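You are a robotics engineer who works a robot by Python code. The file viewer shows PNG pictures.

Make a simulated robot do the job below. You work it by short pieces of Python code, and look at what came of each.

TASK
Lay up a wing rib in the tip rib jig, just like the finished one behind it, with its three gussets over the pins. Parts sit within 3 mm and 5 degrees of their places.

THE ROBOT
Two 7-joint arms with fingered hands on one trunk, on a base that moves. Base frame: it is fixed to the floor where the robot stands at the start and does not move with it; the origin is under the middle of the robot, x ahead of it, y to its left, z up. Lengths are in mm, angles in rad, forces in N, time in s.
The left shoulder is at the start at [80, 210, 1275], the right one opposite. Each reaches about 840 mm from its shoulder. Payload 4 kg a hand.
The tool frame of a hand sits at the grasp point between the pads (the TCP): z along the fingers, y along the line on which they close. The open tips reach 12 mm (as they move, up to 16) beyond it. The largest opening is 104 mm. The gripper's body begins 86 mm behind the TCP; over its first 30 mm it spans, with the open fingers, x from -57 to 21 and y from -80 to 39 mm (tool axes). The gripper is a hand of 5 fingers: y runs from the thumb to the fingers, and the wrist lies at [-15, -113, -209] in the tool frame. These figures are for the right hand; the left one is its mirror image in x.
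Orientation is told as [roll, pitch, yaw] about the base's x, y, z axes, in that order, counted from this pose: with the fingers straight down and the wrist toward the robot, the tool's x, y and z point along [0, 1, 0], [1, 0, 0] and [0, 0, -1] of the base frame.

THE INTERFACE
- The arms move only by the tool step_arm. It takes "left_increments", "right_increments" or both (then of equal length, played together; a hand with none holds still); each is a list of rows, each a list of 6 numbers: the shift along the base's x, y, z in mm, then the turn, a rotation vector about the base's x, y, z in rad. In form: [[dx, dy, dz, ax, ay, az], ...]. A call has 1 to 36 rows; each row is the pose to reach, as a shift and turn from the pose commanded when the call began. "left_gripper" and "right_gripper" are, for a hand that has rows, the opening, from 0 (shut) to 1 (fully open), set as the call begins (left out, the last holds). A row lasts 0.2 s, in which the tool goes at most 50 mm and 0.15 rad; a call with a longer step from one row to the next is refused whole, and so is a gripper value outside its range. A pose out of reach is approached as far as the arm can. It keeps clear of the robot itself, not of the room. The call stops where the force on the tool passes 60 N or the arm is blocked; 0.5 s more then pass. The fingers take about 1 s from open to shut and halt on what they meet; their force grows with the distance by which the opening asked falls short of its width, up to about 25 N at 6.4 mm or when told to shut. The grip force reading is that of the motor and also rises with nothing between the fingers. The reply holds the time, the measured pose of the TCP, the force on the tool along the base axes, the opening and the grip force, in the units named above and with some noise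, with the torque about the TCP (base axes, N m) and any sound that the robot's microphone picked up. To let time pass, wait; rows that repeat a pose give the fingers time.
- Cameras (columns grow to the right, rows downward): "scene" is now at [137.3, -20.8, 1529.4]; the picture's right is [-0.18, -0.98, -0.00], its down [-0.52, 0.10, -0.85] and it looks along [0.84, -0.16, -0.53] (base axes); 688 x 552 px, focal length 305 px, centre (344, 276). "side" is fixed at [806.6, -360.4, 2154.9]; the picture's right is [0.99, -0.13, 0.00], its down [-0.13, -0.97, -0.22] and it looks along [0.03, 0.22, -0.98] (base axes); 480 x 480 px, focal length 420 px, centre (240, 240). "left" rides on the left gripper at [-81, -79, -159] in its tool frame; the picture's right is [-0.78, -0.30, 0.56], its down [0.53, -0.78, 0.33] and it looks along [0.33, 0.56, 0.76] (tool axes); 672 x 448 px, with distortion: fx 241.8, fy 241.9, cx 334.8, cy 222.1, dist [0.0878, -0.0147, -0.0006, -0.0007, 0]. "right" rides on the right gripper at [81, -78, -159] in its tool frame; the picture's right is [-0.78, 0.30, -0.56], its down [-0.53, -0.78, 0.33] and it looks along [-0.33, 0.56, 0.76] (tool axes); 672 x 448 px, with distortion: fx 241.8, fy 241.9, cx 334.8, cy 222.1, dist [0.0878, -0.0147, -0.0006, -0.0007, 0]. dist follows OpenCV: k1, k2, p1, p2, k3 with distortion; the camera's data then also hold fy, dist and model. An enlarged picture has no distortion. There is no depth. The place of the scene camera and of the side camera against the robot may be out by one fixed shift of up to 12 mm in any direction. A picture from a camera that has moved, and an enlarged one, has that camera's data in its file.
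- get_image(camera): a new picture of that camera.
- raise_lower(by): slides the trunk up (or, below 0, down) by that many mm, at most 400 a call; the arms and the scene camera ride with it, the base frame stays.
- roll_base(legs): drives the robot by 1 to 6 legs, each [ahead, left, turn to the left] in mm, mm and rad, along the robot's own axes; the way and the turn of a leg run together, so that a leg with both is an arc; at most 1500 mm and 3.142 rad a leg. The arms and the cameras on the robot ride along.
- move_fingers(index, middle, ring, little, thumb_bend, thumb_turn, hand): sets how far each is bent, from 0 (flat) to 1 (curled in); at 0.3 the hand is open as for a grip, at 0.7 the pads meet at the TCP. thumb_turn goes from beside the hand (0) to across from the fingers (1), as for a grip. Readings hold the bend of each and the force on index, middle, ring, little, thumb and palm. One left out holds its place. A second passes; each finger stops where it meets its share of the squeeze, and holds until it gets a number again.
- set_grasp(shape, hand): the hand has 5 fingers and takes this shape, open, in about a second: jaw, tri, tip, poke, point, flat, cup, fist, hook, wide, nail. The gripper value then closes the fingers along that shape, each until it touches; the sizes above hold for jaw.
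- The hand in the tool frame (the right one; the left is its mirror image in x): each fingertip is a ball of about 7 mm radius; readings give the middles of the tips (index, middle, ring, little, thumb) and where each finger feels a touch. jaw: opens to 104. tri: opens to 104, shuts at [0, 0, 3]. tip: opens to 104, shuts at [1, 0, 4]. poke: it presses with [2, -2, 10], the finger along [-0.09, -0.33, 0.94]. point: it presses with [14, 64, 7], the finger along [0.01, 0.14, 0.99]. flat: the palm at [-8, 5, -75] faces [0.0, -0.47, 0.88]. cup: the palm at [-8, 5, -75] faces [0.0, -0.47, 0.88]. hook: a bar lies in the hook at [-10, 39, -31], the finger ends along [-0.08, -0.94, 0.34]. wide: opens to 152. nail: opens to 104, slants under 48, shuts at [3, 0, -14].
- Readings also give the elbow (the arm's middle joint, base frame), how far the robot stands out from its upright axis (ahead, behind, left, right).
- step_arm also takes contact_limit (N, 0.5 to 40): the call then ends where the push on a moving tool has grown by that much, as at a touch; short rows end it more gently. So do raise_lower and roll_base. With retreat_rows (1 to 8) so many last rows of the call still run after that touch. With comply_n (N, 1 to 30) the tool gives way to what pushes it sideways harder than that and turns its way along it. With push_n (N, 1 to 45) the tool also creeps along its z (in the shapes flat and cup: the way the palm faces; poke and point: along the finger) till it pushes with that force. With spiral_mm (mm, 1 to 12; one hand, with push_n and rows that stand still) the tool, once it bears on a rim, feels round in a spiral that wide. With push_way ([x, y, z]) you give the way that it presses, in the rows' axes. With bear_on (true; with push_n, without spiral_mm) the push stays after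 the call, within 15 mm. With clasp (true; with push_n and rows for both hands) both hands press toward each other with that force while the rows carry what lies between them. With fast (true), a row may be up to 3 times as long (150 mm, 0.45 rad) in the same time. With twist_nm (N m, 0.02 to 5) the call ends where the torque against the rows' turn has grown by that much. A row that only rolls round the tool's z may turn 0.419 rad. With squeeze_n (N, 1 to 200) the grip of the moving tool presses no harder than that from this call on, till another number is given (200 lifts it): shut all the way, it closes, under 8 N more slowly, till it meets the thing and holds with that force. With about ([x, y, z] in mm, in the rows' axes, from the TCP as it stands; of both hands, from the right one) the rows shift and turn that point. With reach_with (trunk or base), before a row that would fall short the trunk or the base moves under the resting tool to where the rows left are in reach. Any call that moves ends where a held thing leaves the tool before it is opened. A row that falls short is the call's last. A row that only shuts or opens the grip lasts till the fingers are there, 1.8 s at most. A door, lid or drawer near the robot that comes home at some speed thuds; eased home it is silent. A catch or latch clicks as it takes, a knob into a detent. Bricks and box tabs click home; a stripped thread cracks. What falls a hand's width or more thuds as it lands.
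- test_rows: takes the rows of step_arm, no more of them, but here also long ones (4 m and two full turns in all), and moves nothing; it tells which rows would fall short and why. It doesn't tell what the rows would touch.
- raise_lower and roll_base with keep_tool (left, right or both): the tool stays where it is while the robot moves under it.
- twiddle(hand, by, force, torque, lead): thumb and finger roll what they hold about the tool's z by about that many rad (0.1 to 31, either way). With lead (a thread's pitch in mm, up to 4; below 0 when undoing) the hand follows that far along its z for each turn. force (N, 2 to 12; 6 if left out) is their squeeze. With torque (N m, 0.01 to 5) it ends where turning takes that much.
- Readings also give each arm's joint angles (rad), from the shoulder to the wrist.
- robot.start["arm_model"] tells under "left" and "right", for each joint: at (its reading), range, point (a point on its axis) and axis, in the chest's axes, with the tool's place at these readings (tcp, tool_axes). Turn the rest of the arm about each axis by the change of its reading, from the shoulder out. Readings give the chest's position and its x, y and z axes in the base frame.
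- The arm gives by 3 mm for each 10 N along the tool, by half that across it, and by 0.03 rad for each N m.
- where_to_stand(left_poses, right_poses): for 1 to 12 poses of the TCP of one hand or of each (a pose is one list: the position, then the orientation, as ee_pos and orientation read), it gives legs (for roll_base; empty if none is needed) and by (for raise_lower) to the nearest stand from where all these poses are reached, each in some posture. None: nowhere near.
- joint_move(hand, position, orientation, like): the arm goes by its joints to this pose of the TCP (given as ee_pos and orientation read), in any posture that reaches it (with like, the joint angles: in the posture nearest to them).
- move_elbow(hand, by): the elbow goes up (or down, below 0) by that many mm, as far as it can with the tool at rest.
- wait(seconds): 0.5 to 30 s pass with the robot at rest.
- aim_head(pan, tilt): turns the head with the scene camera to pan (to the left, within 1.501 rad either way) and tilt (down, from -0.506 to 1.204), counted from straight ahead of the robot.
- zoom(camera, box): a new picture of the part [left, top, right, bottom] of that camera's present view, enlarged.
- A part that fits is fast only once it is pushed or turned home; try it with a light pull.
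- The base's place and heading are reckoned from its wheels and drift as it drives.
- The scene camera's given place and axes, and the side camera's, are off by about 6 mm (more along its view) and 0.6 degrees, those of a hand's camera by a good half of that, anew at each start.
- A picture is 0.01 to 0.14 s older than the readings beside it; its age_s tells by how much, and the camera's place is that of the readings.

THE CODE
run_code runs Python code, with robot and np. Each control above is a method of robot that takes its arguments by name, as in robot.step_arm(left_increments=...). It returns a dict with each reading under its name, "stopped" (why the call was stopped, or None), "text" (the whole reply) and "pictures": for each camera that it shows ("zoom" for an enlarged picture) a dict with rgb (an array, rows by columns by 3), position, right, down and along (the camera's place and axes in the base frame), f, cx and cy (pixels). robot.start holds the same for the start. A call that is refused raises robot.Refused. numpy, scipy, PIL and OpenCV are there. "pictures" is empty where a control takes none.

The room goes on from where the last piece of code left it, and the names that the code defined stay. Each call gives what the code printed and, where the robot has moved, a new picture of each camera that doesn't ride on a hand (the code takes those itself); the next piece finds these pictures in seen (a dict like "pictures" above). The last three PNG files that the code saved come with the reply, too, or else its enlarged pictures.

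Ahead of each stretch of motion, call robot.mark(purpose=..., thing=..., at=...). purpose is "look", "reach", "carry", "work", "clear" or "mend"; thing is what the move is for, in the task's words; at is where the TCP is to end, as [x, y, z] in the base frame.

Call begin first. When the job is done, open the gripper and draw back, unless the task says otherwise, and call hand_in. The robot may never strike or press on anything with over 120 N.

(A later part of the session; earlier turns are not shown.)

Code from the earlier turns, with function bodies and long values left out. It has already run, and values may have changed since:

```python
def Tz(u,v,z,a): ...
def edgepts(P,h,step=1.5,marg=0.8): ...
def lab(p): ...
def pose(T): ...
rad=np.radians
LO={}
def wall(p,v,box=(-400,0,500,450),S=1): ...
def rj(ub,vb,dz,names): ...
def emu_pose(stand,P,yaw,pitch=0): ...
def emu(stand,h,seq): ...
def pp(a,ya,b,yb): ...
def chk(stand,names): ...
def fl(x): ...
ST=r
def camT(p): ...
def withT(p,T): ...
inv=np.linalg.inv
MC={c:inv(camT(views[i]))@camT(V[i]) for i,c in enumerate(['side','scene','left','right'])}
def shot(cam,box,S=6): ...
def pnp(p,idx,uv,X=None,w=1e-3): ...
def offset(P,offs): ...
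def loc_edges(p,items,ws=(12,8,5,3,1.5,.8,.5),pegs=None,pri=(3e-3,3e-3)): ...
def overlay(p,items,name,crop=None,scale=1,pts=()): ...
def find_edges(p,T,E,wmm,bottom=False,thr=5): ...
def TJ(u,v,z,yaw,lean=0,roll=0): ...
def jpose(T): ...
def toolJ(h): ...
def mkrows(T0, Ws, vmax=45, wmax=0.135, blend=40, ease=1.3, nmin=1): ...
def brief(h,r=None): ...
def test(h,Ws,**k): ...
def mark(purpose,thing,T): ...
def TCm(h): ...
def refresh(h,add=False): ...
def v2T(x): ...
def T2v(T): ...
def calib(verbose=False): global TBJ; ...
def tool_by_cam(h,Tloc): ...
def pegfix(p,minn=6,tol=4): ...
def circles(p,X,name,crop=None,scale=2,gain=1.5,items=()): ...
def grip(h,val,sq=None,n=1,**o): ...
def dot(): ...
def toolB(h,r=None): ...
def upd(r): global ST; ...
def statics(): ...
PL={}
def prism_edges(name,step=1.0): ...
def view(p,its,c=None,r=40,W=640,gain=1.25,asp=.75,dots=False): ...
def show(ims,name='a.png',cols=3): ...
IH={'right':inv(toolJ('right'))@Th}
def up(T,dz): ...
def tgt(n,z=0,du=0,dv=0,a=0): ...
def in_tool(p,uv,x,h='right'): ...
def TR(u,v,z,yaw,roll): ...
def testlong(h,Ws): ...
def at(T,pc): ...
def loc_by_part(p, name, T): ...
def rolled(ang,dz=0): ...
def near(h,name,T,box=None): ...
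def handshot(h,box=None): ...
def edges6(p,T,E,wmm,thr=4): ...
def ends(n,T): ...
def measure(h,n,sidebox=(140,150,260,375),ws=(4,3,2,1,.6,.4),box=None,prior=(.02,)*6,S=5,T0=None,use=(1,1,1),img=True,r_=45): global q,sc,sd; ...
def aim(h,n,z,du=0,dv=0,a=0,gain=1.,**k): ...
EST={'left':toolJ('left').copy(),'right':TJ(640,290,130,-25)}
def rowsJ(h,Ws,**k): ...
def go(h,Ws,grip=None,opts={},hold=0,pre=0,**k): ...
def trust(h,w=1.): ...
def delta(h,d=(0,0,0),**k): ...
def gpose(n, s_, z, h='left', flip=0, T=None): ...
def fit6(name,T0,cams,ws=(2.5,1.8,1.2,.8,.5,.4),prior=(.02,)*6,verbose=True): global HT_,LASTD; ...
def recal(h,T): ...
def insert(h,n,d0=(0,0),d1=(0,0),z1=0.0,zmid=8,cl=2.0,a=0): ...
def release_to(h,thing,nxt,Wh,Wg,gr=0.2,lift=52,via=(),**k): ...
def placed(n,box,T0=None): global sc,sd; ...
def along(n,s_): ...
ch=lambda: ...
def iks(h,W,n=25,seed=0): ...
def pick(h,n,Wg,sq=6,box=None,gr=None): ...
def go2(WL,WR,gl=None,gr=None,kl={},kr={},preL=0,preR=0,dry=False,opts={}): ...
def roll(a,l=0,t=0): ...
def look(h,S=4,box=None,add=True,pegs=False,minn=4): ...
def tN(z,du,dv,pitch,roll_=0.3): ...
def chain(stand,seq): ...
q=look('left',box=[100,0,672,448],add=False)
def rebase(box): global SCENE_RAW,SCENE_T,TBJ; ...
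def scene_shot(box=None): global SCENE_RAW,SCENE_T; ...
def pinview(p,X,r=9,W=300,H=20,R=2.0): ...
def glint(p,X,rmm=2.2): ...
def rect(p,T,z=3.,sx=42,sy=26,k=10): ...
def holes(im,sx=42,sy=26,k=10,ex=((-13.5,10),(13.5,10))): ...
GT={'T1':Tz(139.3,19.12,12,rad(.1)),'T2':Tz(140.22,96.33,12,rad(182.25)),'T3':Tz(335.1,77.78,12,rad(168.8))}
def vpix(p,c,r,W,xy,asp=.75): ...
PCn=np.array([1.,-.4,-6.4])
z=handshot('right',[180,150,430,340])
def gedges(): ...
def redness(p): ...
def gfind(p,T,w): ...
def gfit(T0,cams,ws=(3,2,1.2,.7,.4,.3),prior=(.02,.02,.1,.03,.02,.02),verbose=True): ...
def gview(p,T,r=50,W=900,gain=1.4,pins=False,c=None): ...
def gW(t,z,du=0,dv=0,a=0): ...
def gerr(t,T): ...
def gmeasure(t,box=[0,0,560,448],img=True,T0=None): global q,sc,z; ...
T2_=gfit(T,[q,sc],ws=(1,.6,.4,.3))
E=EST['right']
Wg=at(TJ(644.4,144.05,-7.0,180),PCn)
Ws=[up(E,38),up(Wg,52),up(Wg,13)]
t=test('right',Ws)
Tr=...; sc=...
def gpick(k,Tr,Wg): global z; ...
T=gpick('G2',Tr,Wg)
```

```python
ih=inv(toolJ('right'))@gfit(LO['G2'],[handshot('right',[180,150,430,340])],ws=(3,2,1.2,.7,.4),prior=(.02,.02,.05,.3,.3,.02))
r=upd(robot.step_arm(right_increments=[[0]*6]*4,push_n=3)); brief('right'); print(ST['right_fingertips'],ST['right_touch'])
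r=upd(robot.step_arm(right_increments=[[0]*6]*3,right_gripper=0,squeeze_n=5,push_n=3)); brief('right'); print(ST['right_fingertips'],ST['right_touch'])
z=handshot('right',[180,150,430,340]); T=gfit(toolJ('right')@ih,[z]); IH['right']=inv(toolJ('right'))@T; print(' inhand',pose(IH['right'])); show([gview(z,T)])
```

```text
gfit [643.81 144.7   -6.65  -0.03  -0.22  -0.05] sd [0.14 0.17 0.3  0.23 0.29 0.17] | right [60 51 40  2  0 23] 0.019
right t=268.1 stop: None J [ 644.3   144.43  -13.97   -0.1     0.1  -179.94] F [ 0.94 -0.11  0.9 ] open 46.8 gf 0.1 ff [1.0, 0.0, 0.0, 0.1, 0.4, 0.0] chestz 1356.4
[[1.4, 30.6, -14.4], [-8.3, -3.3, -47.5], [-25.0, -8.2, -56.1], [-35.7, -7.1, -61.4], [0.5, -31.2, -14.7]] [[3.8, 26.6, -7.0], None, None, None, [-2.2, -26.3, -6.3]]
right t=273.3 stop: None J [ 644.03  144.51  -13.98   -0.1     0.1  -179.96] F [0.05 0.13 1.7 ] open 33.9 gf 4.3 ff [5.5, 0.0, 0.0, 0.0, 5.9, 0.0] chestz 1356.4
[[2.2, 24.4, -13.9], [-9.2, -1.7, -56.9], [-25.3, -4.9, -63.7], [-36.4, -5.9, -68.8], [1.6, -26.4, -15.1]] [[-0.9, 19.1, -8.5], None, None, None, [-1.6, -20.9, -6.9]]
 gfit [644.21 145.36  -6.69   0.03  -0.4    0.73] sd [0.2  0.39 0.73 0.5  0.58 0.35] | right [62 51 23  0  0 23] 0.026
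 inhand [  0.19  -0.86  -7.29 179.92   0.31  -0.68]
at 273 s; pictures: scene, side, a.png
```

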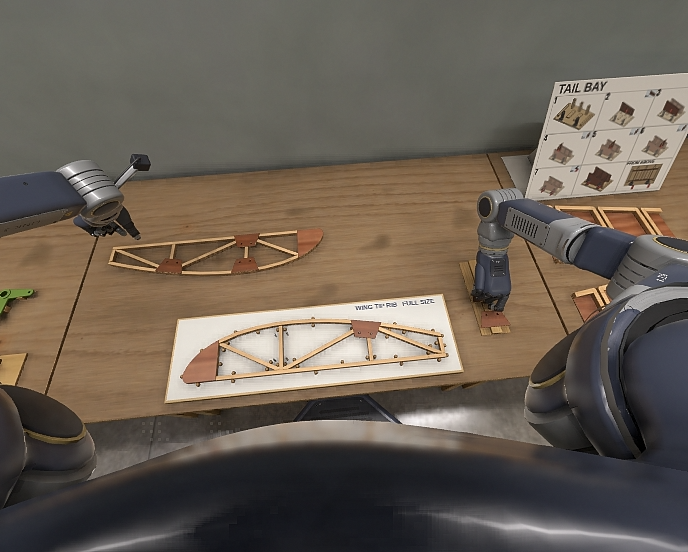

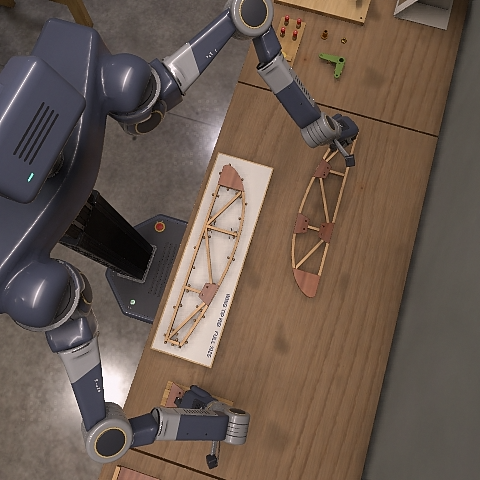

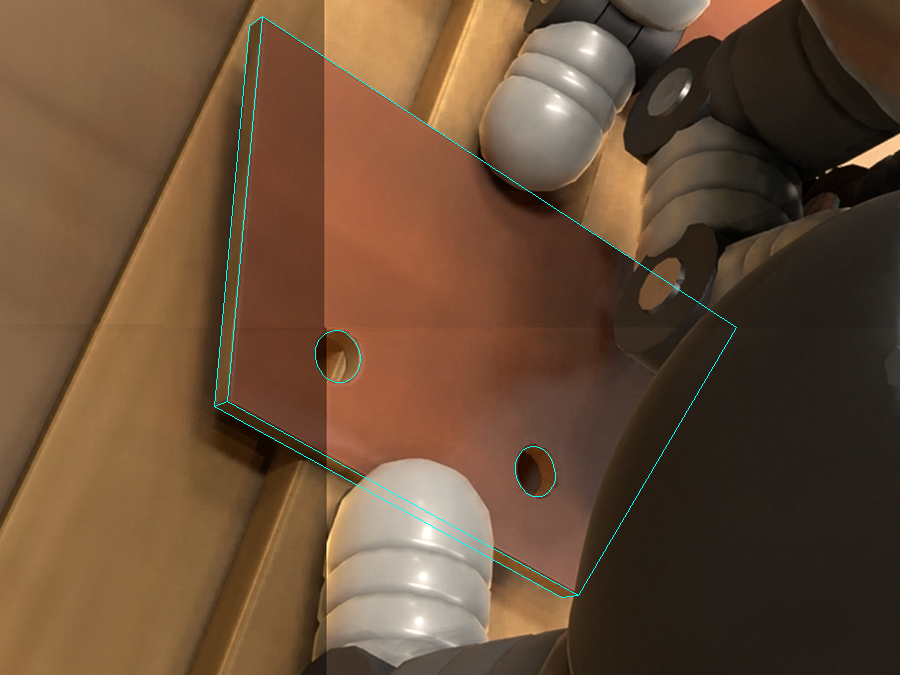

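```python
print([l for l in r['text'].split('\n') if not l.startswith(('left','right '))][:6])
EST['right']=toolJ('right').copy(); LO.pop('G2')
mark('carry','gusset',gW('T1',12))
rows=[[0,0,z_,0,0,0] for z_ in(4,11,19,28,38)]
r=upd(robot.step_arm(right_increments=rows)); brief('right'); EST['right']=up(EST['right'],38); print(ST['right_fingertips'],ST['right_touch'])
z=handshot('right',[180,150,430,340]); T=gfit(toolJ('right')@IH['right'],[z],ws=(4,3,2,1.2,.7,.4,.3)); IH['right']=inv(toolJ('right'))@T; print(' inhand',pose(IH['right'])); show([gview(z,T)])
W=gW('T1',25.5); Ws=[TJ(590,135,50,180),up(W,22),W]; print(jpose(W),test('right',Ws))
```

```text
['time_s: 273.3', 'right_ee_pos: [651.4, -545.3, 866.3]', 'right_orientation: [0.001, 0.002, 2.704]', 'right_wrist_force: [0.1, -0.1, 1.7]', 'right_ft_torque: [-0.02, 0.03, -0.01]', 'right_opening: 33.9']
right t=274.7 stop: None J [ 645.37  144.48   22.33   -0.22    0.07 -179.82] F [-0.23 -0.44  0.2 ] open 33.8 gf 5.0 ff [5.4, 0.0, 0.1, 0.1, 5.2, 0.0] chestz 1355.8
[[2.1, 23.1, -12.8], [-9.2, -1.7, -56.9], [-25.3, -4.9, -63.7], [-36.4, -5.9, -68.8], [1.6, -26.4, -15.1]] [[-2.0, 18.7, -7.4], None, None, None, [-2.1, -20.8, -6.8]]
 gfit [645.87 145.45  30.07   1.14   1.1    0.72] sd [0.17 0.2  0.35 0.25 0.34 0.19] | right [64 51 22  0 18 36] 0.033
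 inhand [   0.51   -1.     -7.73 -179.08   -1.18   -0.54]
[138.94  18.    17.77   0.91   1.18 179.58] every row is in reach
at 275 s; pictures: scene, side, a.png
```

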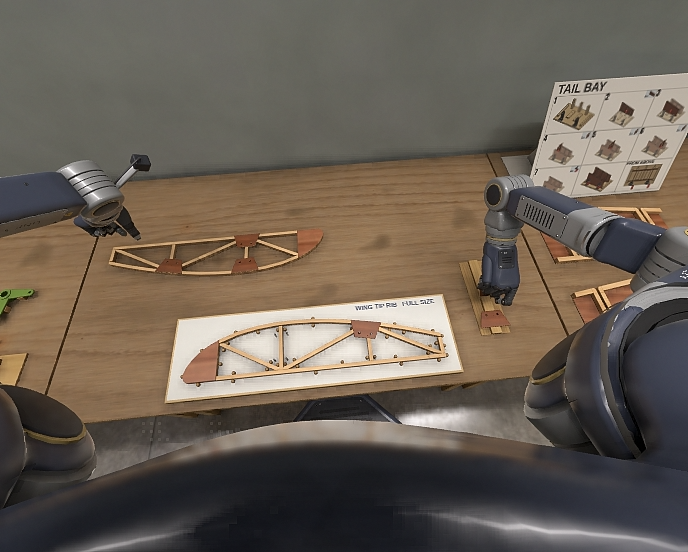

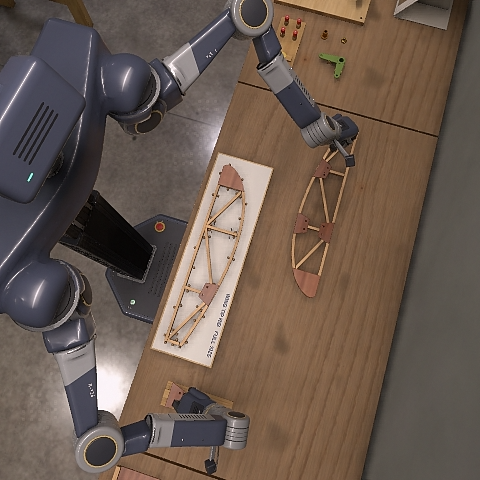

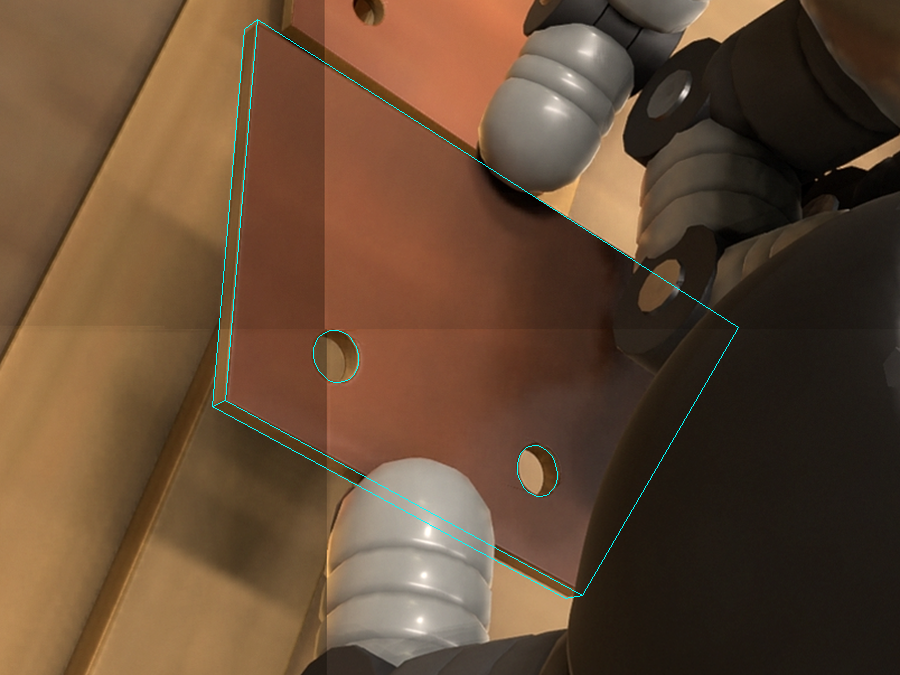

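```python
trust('right',.5)
W=gW('T1',25.5); Ws=[TJ(590,135,50,180),up(W,24),W]
r=go('right',Ws,ease=2,hold=1); print(ST['right_touch'])
T=gmeasure('T1'); T2_=gfit(T,[q,sc],ws=(1,.6,.4,.3)); gerr('T1',T2_)
```

```text
off command [ 1.34 -0.02 -1.69] [-0.11 -0.02  0.13]
right t=279.0 stop: None J [139.65  17.14  18.51   1.14   1.32 179.75] F [ 0.52 -0.64 -0.2 ] open 33.8 gf 5.1 ff [4.9, 0.1, 0.0, 0.0, 5.0, 0.0] chestz 1355.2
[[-1.5, 20.1, -7.5], None, None, None, [-1.8, -21.2, -6.9]]
 look right edges 461 0.06 tool [139.78  17.23  18.7    1.4    1.36 179.79] vs reading [0.13 0.09 0.18 0.26 0.05 0.04]
 gfit [139.5   18.15  25.44  -0.51   2.54   0.16] sd [0.14 0.15 0.25 0.29 0.33 0.16] | right [54 51 31  0 31 25] 0.025
  hole err [[0.2, -0.98, 13.95], [0.17, -0.95, 12.75]] pose [ 0.2  -0.97 13.44 -0.51  2.54  0.06]
  inhand [  -0.12   -0.76   -6.77 -179.1    -3.9    -0.48]
 gfit [139.47  18.1   25.36  -0.28   2.66  -0.  ] sd [0.05 0.05 0.09 0.23 0.22 0.13] | right [55 51 31  0 31 25] 0.023 ; scene [51 49 37 18 10 34] 0.232
  hole err [[0.2, -0.99, 13.93], [0.17, -1.04, 12.68]] pose [ 0.17 -1.02 13.36 -0.28  2.66 -0.1 ]
at 279 s; pictures: scene, side, dot.png, a.png
```

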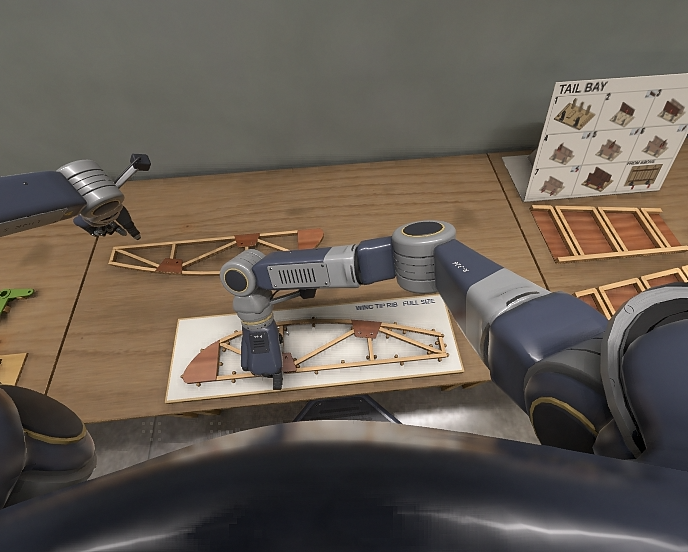

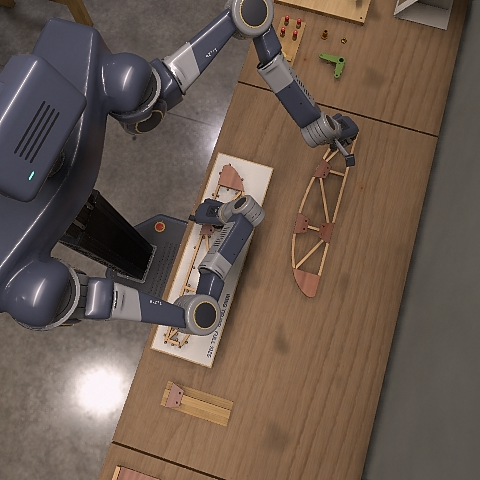

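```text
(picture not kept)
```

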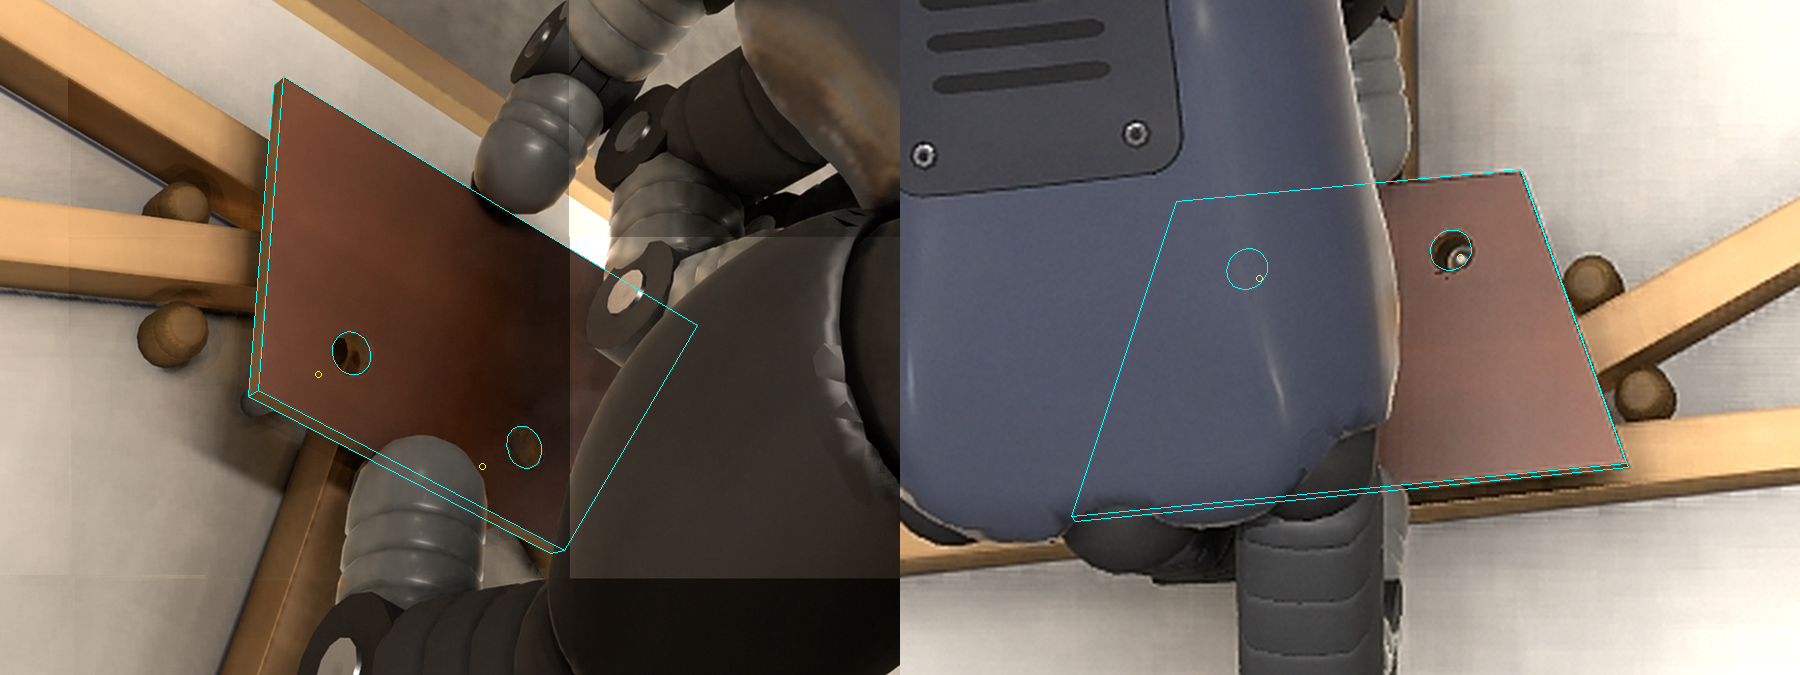

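```python
IH['right']=inv(toolJ('right'))@T2_
trust('right',.85)
r=go('right',[gW('T1',22),gW('T1',18.6)],vmax=2.5,wmax=.03,blend=1,hold=1,opts={'contact_limit':1.5})
T=gmeasure('T1'); T2_=gfit(T,[q,sc],ws=(1,.6,.4,.3)); gerr('T1',T2_); print(ST['right_touch'])
```

```text
off command [ 0.84 -0.77  0.92] [0.48 0.18 0.21]
right t=280.4 stop: None J [138.27  18.68  10.46   0.65   3.9  179.75] F [ 0.03 -0.76  1.  ] open 33.8 gf 6.0 ff [5.0, 0.0, 0.1, 0.0, 5.1, 0.0] chestz 1355.2
 look right edges 458 0.07 tool [139.51  17.98  10.66   0.86   3.96 179.78] vs reading [ 1.24 -0.7   0.2   0.21  0.06  0.03]
 gfit [138.94  18.86  17.41   0.01  -0.09   0.23] sd [0.12 0.14 0.25 0.26 0.31 0.16] | right [55 51 34  0 32 30] 0.025
  hole err [[-0.38, -0.29, 5.39], [-0.38, -0.23, 5.43]] pose [-0.36 -0.26  5.41  0.01 -0.09  0.13]
  inhand [  -0.1    -0.78   -6.78 -179.1    -3.86   -0.51]
 gfit [138.96  18.84  17.4    0.31   0.05   0.05] sd [0.05 0.05 0.11 0.22 0.23 0.14] | right [55 51 34  0 32 29] 0.023 ; scene [43 50 31  0  1 35] 0.196
  hole err [[-0.33, -0.27, 5.47], [-0.33, -0.29, 5.44]] pose [-0.34 -0.28  5.4   0.31  0.05 -0.05]
[[-2.6, 19.3, -8.0], None, None, None, [-1.7, -21.3, -6.9]]
at 280 s; pictures: scene, side, dot.png, a.png
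```

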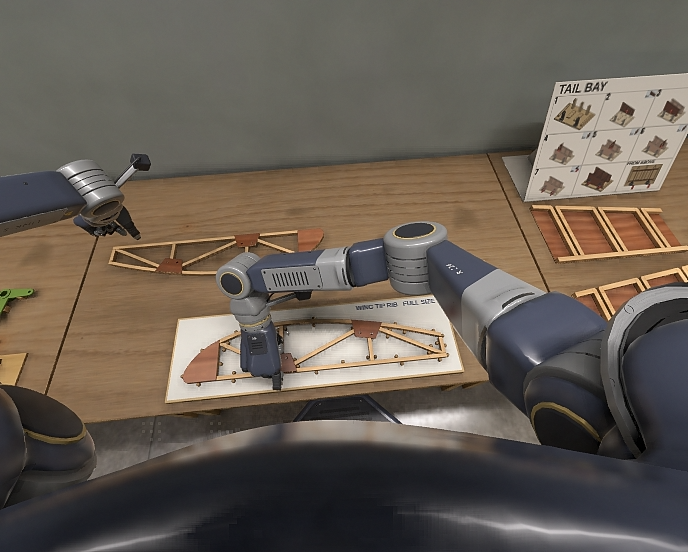

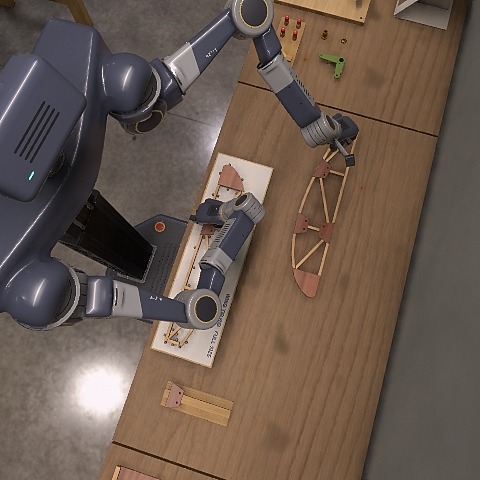

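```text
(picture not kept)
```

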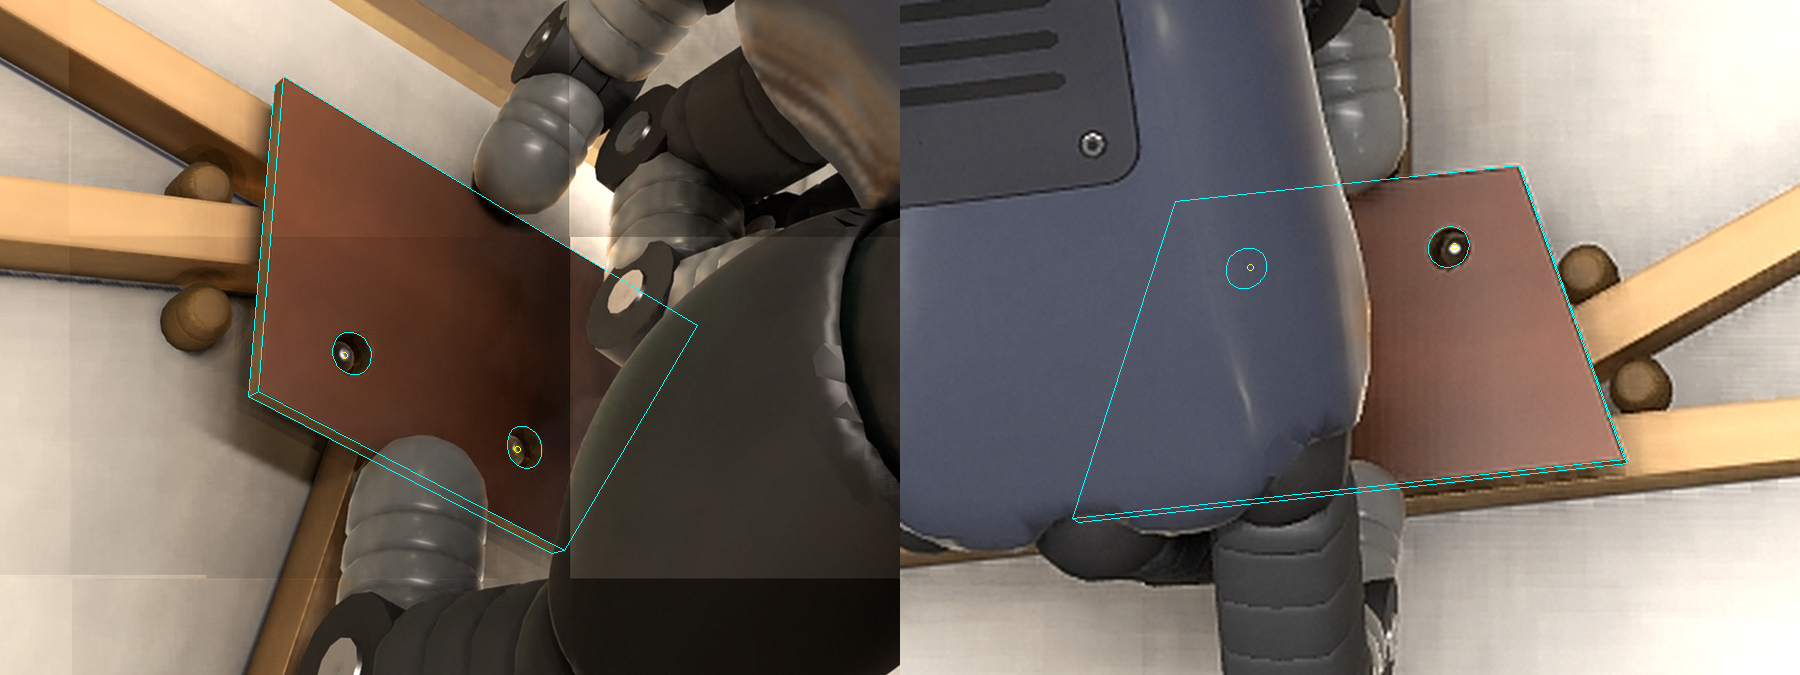

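```python
IH['right']=inv(toolJ('right'))@T2_
trust('right',.9)
r=go('right',[gW('T1',13.4)],vmax=2.5,hold=1,opts={'contact_limit':1.5})
T=gmeasure('T1'); T2_=gfit(T,[q,sc],ws=(1,.6,.4,.3)); gerr('T1',T2_); print(ST['right_touch'])
trust('right',.9); E=EST['right']
Wg=at(TJ(644.45,79.0,-7.0,180),np.array([.5,-.4,-6.4]))
Ws=[up(E,40),up(Wg,56),up(Wg,13)]
print(test('right',Ws))
print(testlong('right',Ws+[Wg,up(Wg,60),TJ(430,130,50,95),TJ(140,96,45,2.25),TJ(140,96,5,2.25)]))
```

```text
off command [-0.41 -0.3  -1.3 ] [-0.24 -0.06 -0.09]
right t=281.4 stop: None J [137.92  18.71   6.5    0.72   3.87 179.71] F [-0.13  0.05  0.6 ] open 33.8 gf 5.2 ff [5.0, 0.1, 0.0, 0.0, 4.9, 0.0] chestz 1355.2
 look right edges 438 0.07 tool [139.61  18.78   7.29   0.8    4.   179.76] vs reading [1.69 0.07 0.8  0.08 0.14 0.04]
 gfit [139.05  19.66  14.03   0.05  -0.12   0.19] sd [0.12 0.14 0.25 0.24 0.3  0.16] | right [60 51 34  0 32 30] 0.025
  hole err [[-0.27, 0.52, 2.01], [-0.27, 0.57, 2.07]] pose [-0.25  0.54  2.03  0.05 -0.12  0.09]
  inhand [  -0.09   -0.78   -6.77 -179.12   -3.88   -0.49]
 gfit [139.01  19.56  13.9    0.31   0.11  -0.03] sd [0.05 0.05 0.1  0.22 0.23 0.15] | right [60 51 34  0 33 30] 0.026 ; scene [46 51 29  0  0 16] 0.166
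  hole err [[-0.26, 0.47, 1.99], [-0.26, 0.41, 1.93]] pose [-0.29  0.44  1.9   0.31  0.11 -0.13]
[[-2.3, 18.7, -7.4], None, None, None, [-1.5, -20.8, -7.1]]
  off command [-0.25  0.56  0.63] [-0.36 -0.01 -0.1 ]
every row is in reach
every row is in reach
at 281 s; pictures: scene, side, dot.png, a.png
```

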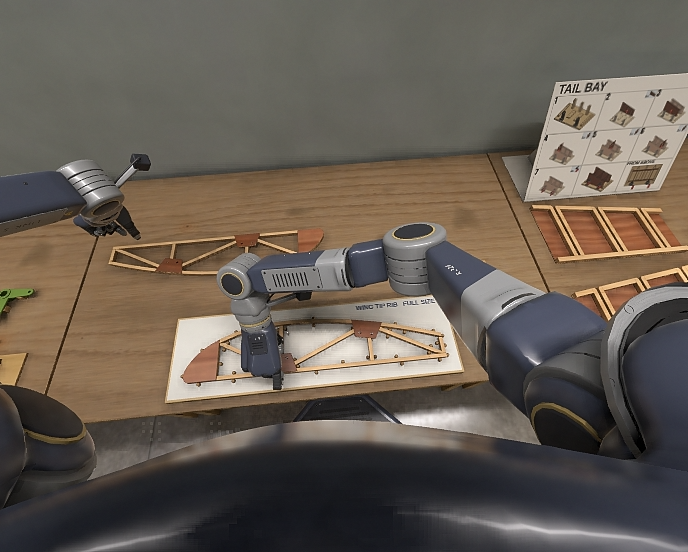

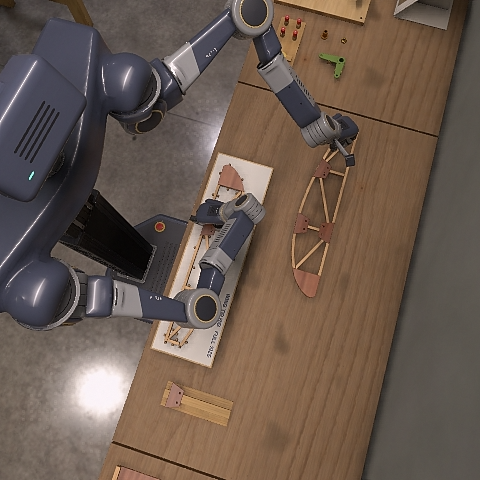

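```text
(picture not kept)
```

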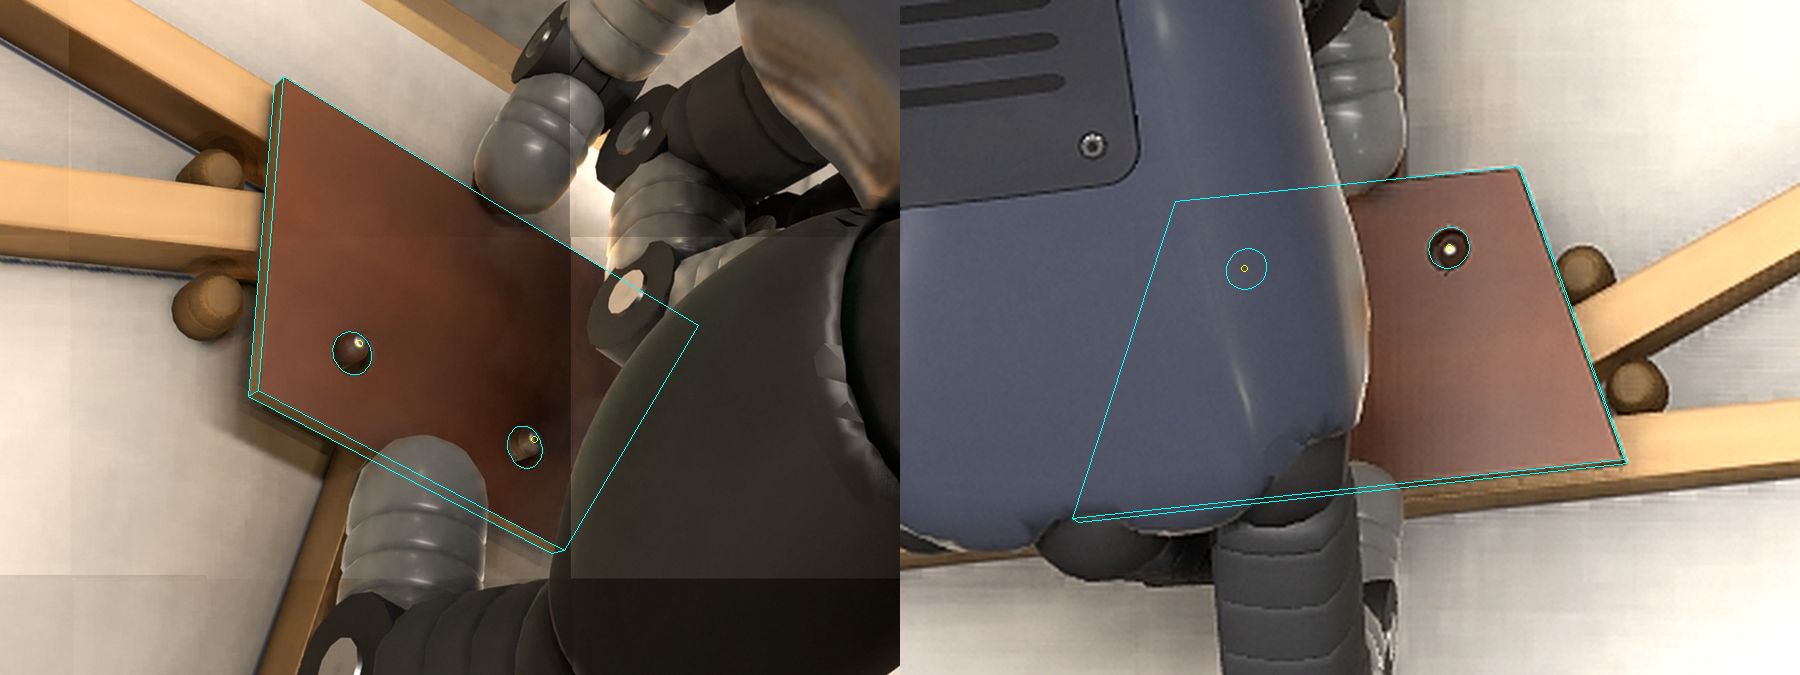

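```python
mark('clear','gusset',up(E,40))
r=grip('right',.455)
q=look('right',pegs='both',box=[0,0,560,448],S=6,add=False); T=gfit(GT['T1'],[q]); e=gerr('T1',T)
if np.abs(e).max()<1.3:
    mark('reach','gusset',Wg)
    r=go('right',Ws,ease=2,blend=30,hold=1)
    sd=shot('side',[185,205,240,255]); sc=scene_shot()
    T=gfit(GT['T1'],[sd,sc],ws=(1.5,1,.6,.4)); gerr('T1',T); PL['G2']=Tz(*T[:2,3],12,rad(pose(T)[5]))
    qr=shot('right',[0,100,560,448],6); qr=withT(qr,toolJ('right')@TCm('right')@MC['right'])
    Tr=gfit(LO['G1'],[qr],ws=(5,4,3,2,1.2,.7,.4),prior=(.02,.02,.05,.3,.3,.02))
    show([gview(sc,T,pins=True,W=600),gview(sd,T,pins=True,W=600),gview(qr,Tr,W=600,r=65)])
else: show([gview(q,T,pins=True)])
```

```text
right t=282.7 stop: None J [137.88  18.76   6.6    0.71   3.86 179.73] F [-0.32 -0.26  0.  ] open 49.0 gf 0.1 ff [0.0, 0.0, 0.0, 0.1, 0.1, 0.0] chestz 1355.2
  tips [[0.7, 31.8, -13.0], [-8.8, -4.7, -48.5], [-25.2, -7.4, -56.8], [-35.8, -7.8, -62.8], [1.6, -31.9, -13.6]]
 look right edges 452 0.07 tool [139.51  18.8    7.44   0.78   3.98 179.79] vs reading [1.62 0.04 0.84 0.07 0.13 0.06]
 gfit [138.96  19.62  11.93  -0.08   0.03  -0.03] sd [0.12 0.13 0.23 0.22 0.3  0.16] | right [62 51 56  5 23 22] 0.026
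  hole err [[-0.31, 0.53, -0.07], [-0.31, 0.47, -0.09]] pose [-0.33  0.5  -0.07 -0.08  0.03 -0.13]
right t=286.8 stop: None J [642.57  77.65  -2.63   0.15   0.09 179.83] F [-0.27  1.53 -0.2 ] open 49.0 gf 0.0 ff [0.1, 0.0, 0.1, 0.1, 0.0, 0.1] chestz 1357.1
 gfit [138.88  19.57  10.81   0.99   1.42  -0.02] sd [0.06 0.03 0.17 0.47 0.33 0.09] | side [88 31 19 24  6 10] 0.113 ; scene [88 42 53 50 12 17] 0.077
  hole err [[-0.39, 0.48, -0.68], [-0.4, 0.42, -1.35]] pose [-0.42  0.45 -1.19  0.99  1.42 -0.12]
 gfit [644.26  78.14  -7.2   -0.08  -0.21   0.09] sd [0.11 0.11 0.21 0.17 0.15 0.08] | right [70 51 36 45  0 31] 0.017
at 287 s; pictures: scene, side, dot.png, a.png
```

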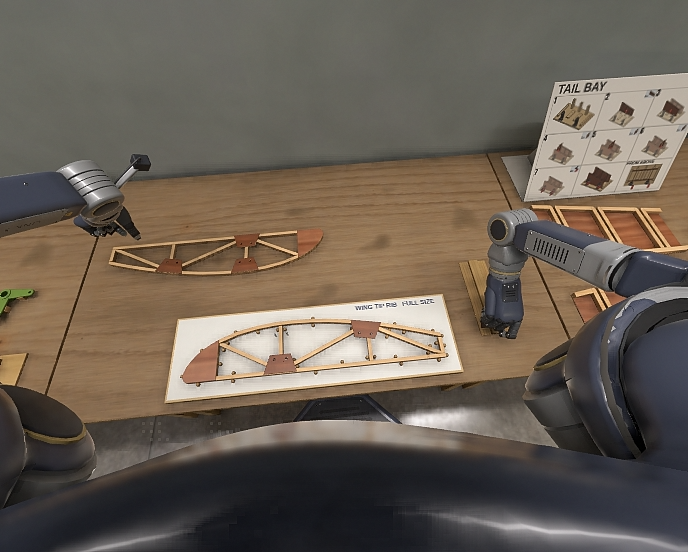

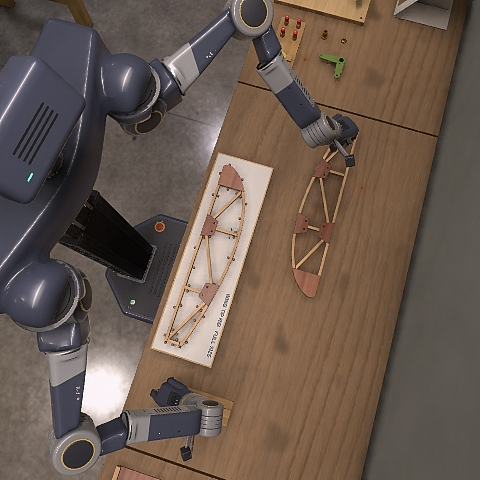

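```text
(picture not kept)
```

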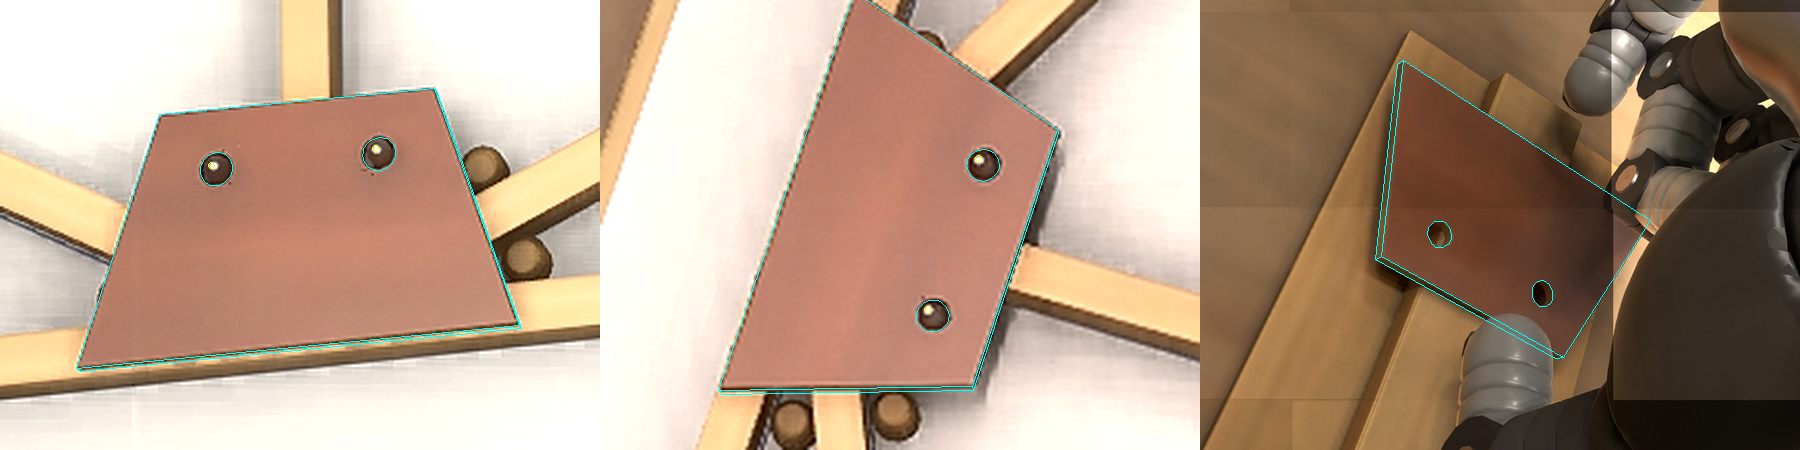

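```python
def gpick(k,Tr,Wg):
    global z
    E=toolJ('right').copy(); E[:3,3]+=LO[k][:3,3]-Tr[:3,3]; print(' true',jpose(E),'goal',jpose(Wg))
    d=T2v(inv(EST['right'])@E); EST['right']=EST['right']@v2T(d*.8)
    r=go('right',[up(Wg,6),up(Wg,1.3)],vmax=6,blend=3)
    r=upd(robot.step_arm(right_increments=[[0]*6]*4,push_n=3)); brief('right'); print(ST['right_touch'])
    qr=shot('right',[100,120,460,400],6); qr=withT(qr,toolJ('right')@TCm('right')@MC['right'])
    Tr=gfit(LO[k],[qr],ws=(4,3,2,1.2,.7,.4),prior=(.02,.02,.05,.3,.3,.02)); ih=inv(toolJ('right'))@Tr; print(' rel',pose(ih))
    ff=r['right_finger forces']
    if abs(ih[0,3])>2.8 or abs(ih[1,3]+.4)>2.5 or ff[0]+ff[4]<.9: print('CHECK'); show([gview(qr,Tr)]); return None
    r=upd(robot.step_arm(right_increments=[[0]*6]*3,right_gripper=0,squeeze_n=5,push_n=3)); brief('right'); print(ST['right_fingertips'],ST['right_touch'])
    z=handshot('right',[180,150,430,340]); T=gfit(toolJ('right')@ih,[z]); IH['right']=inv(toolJ('right'))@T; print(' inhand',pose(IH['right'])); show([gview(z,T)])
    EST['right']=toolJ('right').copy(); return T
T=gpick('G1',Tr,Wg)
```

```text
true [642.71  78.61  -2.53   0.15   0.09 179.83] goal [643.95  78.6  -13.4    0.     0.   180.  ]
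right t=287.8 stop: None J [ 642.72   78.97  -11.7     0.15   -0.47 -179.68] F [ 0.09  0.04 -0.1 ] open 49.0 gf 0.1 ff [0.0, 0.0, 0.1, 0.1, 0.0, 0.1] chestz 1356.6
right t=288.9 stop: None J [ 642.49   79.06  -14.38    0.08   -0.43 -179.69] F [0.01 0.22 3.4 ] open 47.8 gf 0.1 ff [0.0, 0.0, 0.0, 0.0, 3.4, 0.1] chestz 1356.6
[None, None, None, None, [-3.1, -25.7, -5.8]]
 gfit [643.39  79.55  -7.06  -0.05  -0.15   0.02] sd [0.13 0.13 0.23 0.19 0.25 0.14] | right [62 51 47  6  0 29] 0.020
 rel [   0.85   -0.48   -7.32 -179.97    0.57    0.3 ]
right t=290.6 stop: None J [ 642.81   79.16  -14.49    0.06   -0.43 -179.69] F [-0.08  0.4   1.1 ] open 34.3 gf 4.4 ff [6.0, 0.0, 0.0, 0.1, 5.4, 0.1] chestz 1356.5
[[2.0, 24.2, -13.2], [-8.6, -4.1, -55.0], [-25.4, -7.1, -61.2], [-35.4, -8.0, -67.5], [2.3, -26.2, -15.1]] [[-0.2, 20.4, -8.6], None, None, None, [-1.0, -21.4, -7.9]]
 gfit [643.75  79.86  -6.56   0.17  -0.2    0.27] sd [0.18 0.35 0.65 0.46 0.53 0.31] | right [57 51 27  0  0 29] 0.022
 inhand [   0.88   -0.69   -7.94 -179.77    0.63    0.04]
at 291 s; pictures: scene, side, a.png
```

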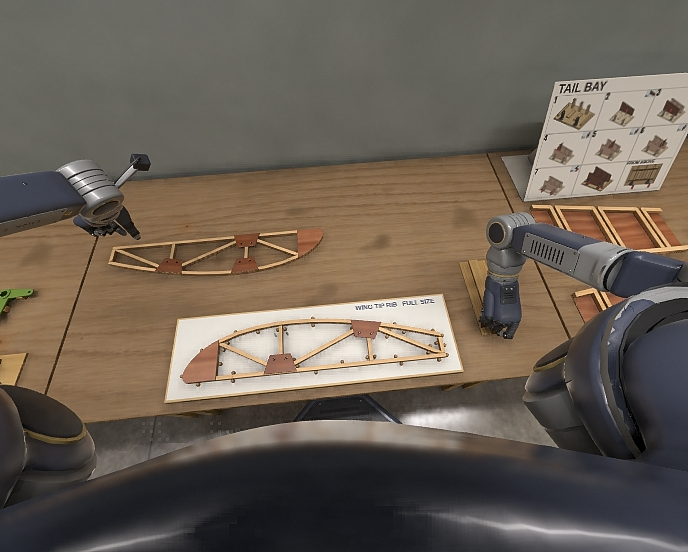

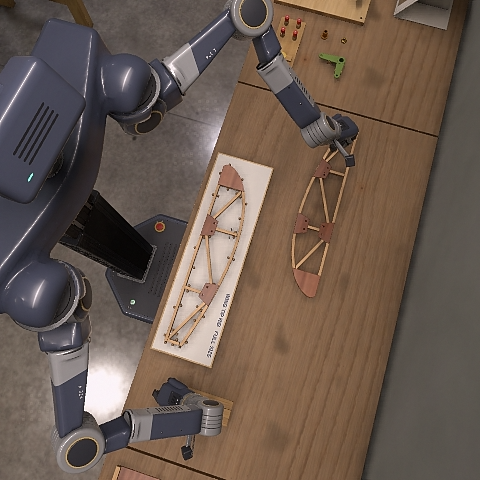

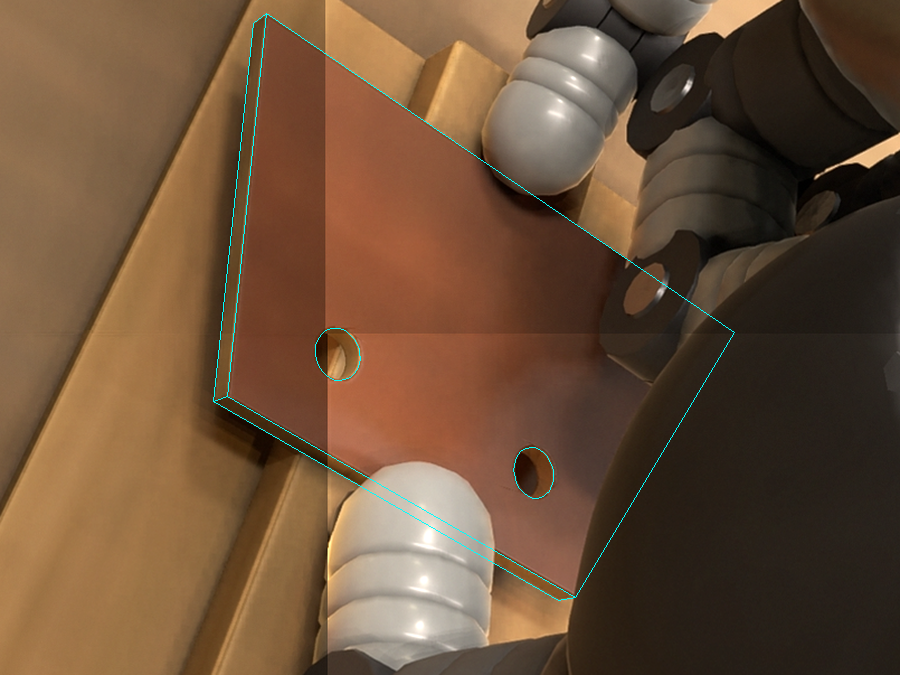

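```python
LO.pop('G1')
mark('carry','gusset',gW('T2',12))
rows=[[0,0,z_,0,0,0] for z_ in(4,11,19,28,38)]
r=upd(robot.step_arm(right_increments=rows)); brief('right'); EST['right']=up(EST['right'],38); print(ST['right_fingertips'],ST['right_touch'])
z=handshot('right',[180,150,430,340]); T=gfit(toolJ('right')@IH['right'],[z],ws=(4,3,2,1.2,.7,.4,.3)); IH['right']=inv(toolJ('right'))@T; print(' inhand',pose(IH['right'])); show([gview(z,T)])
trust('right',.5)
W=gW('T2',26); Ws=[TJ(595,90,50,165),TJ(400,120,52,90),up(W,24),W]; print(jpose(W),len(rowsJ('right',Ws)),test('right',Ws))
print(testlong('right',Ws+[up(W,-14),up(W,30),TJ(480,200,130,30)]))
```

```text
right t=292.0 stop: None J [ 643.62   77.62   23.84    0.05   -0.42 -179.69] F [-0.05 -0.36  0.2 ] open 33.9 gf 5.1 ff [4.9, 0.1, 0.0, 0.0, 4.7, 0.0] chestz 1356.6
[[1.8, 24.0, -12.8], [-8.1, -3.6, -56.8], [-25.5, -5.4, -63.6], [-36.6, -6.0, -69.1], [2.3, -26.2, -15.1]] [[-1.9, 18.7, -7.8], None, None, None, [-2.1, -20.2, -7.4]]
 gfit [644.46  78.27  31.16   0.5    2.3    0.33] sd [0.14 0.16 0.29 0.23 0.3  0.17] | right [64 51 22  0 20 36] 0.022
 inhand [   0.79   -0.64   -7.33 -179.45   -1.88   -0.02]
  off command [ 0.82 -1.54  0.32] [-0.01  0.01  0.  ]
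[140.74  97.06  18.65   0.55   1.88   2.25] 25 every row is in reach
every row is in reach
at 292 s; pictures: scene, side, a.png
```

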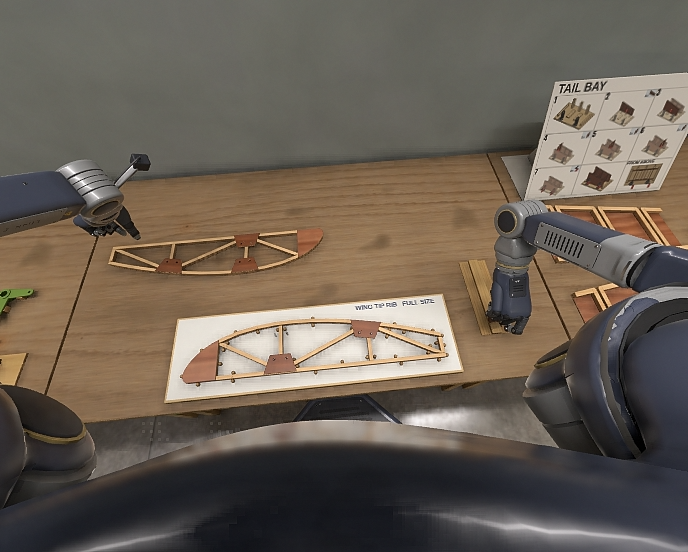

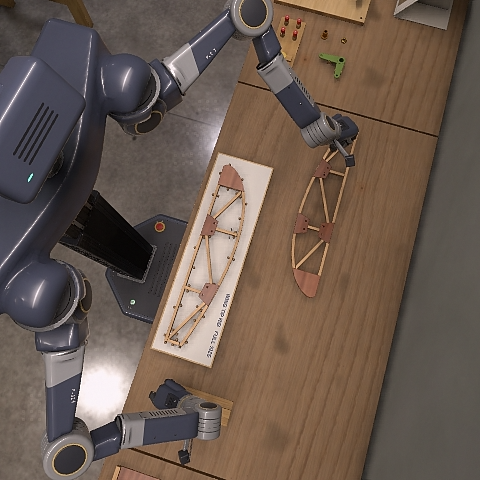

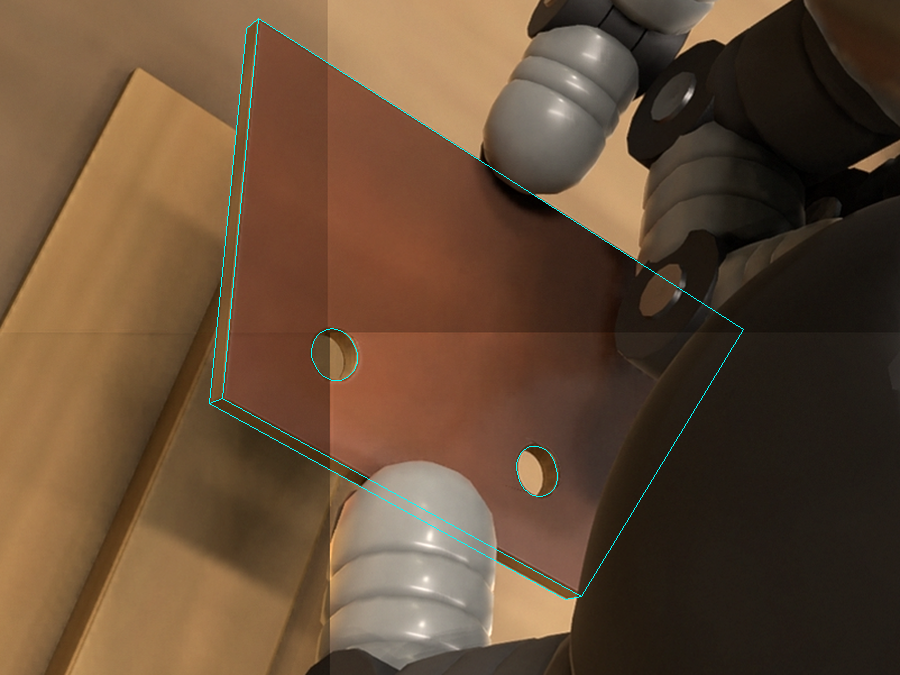

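```python
r=go('right',Ws,ease=2,hold=1); print(ST['right_touch'])
T=gmeasure('T2'); T2_=gfit(T,[q,sc],ws=(1,.6,.4,.3)); gerr('T2',T2_)
```

```text
right t=298.5 stop: None J [141.74  97.15  19.26   0.36   2.19   1.95] F [ 0.35 -0.28 -0.2 ] open 33.8 gf 5.0 ff [4.6, 0.0, 0.1, 0.1, 4.7, 0.0] chestz 1356.9
[[-1.8, 19.4, -7.6], None, None, None, [-1.6, -21.1, -6.8]]
 look right edges 1076 0.07 tool [142.72  97.13  18.95   0.37   2.24   2.07] vs reading [ 0.98 -0.01 -0.31  0.01  0.05  0.12]
 gfit [ 142.24   96.59   25.56    0.6     2.31 -178.03] sd [0.11 0.13 0.24 0.21 0.29 0.15] | right [65 51 32  0 36 35] 0.022
  hole err [[1.96, 0.19, 14.21], [1.97, 0.32, 13.12]] pose [-2.03 -0.18 13.56  0.6   2.31 -0.28]
  inhand [   0.76   -0.49   -6.59 -179.03   -4.54    0.08]
 gfit [ 142.23   96.57   25.59    0.62    2.31 -178.05] sd [0.09 0.12 0.22 0.2  0.28 0.15] | right [65 51 32  0 36 35] 0.022 ; scene [9 2 5 2 0 8] 0.175
  hole err [[1.94, 0.16, 14.24], [1.96, 0.31, 13.15]] pose [-2.01 -0.16 13.59  0.62  2.31 -0.3 ]
at 299 s; pictures: scene, side, dot.png, a.png
```

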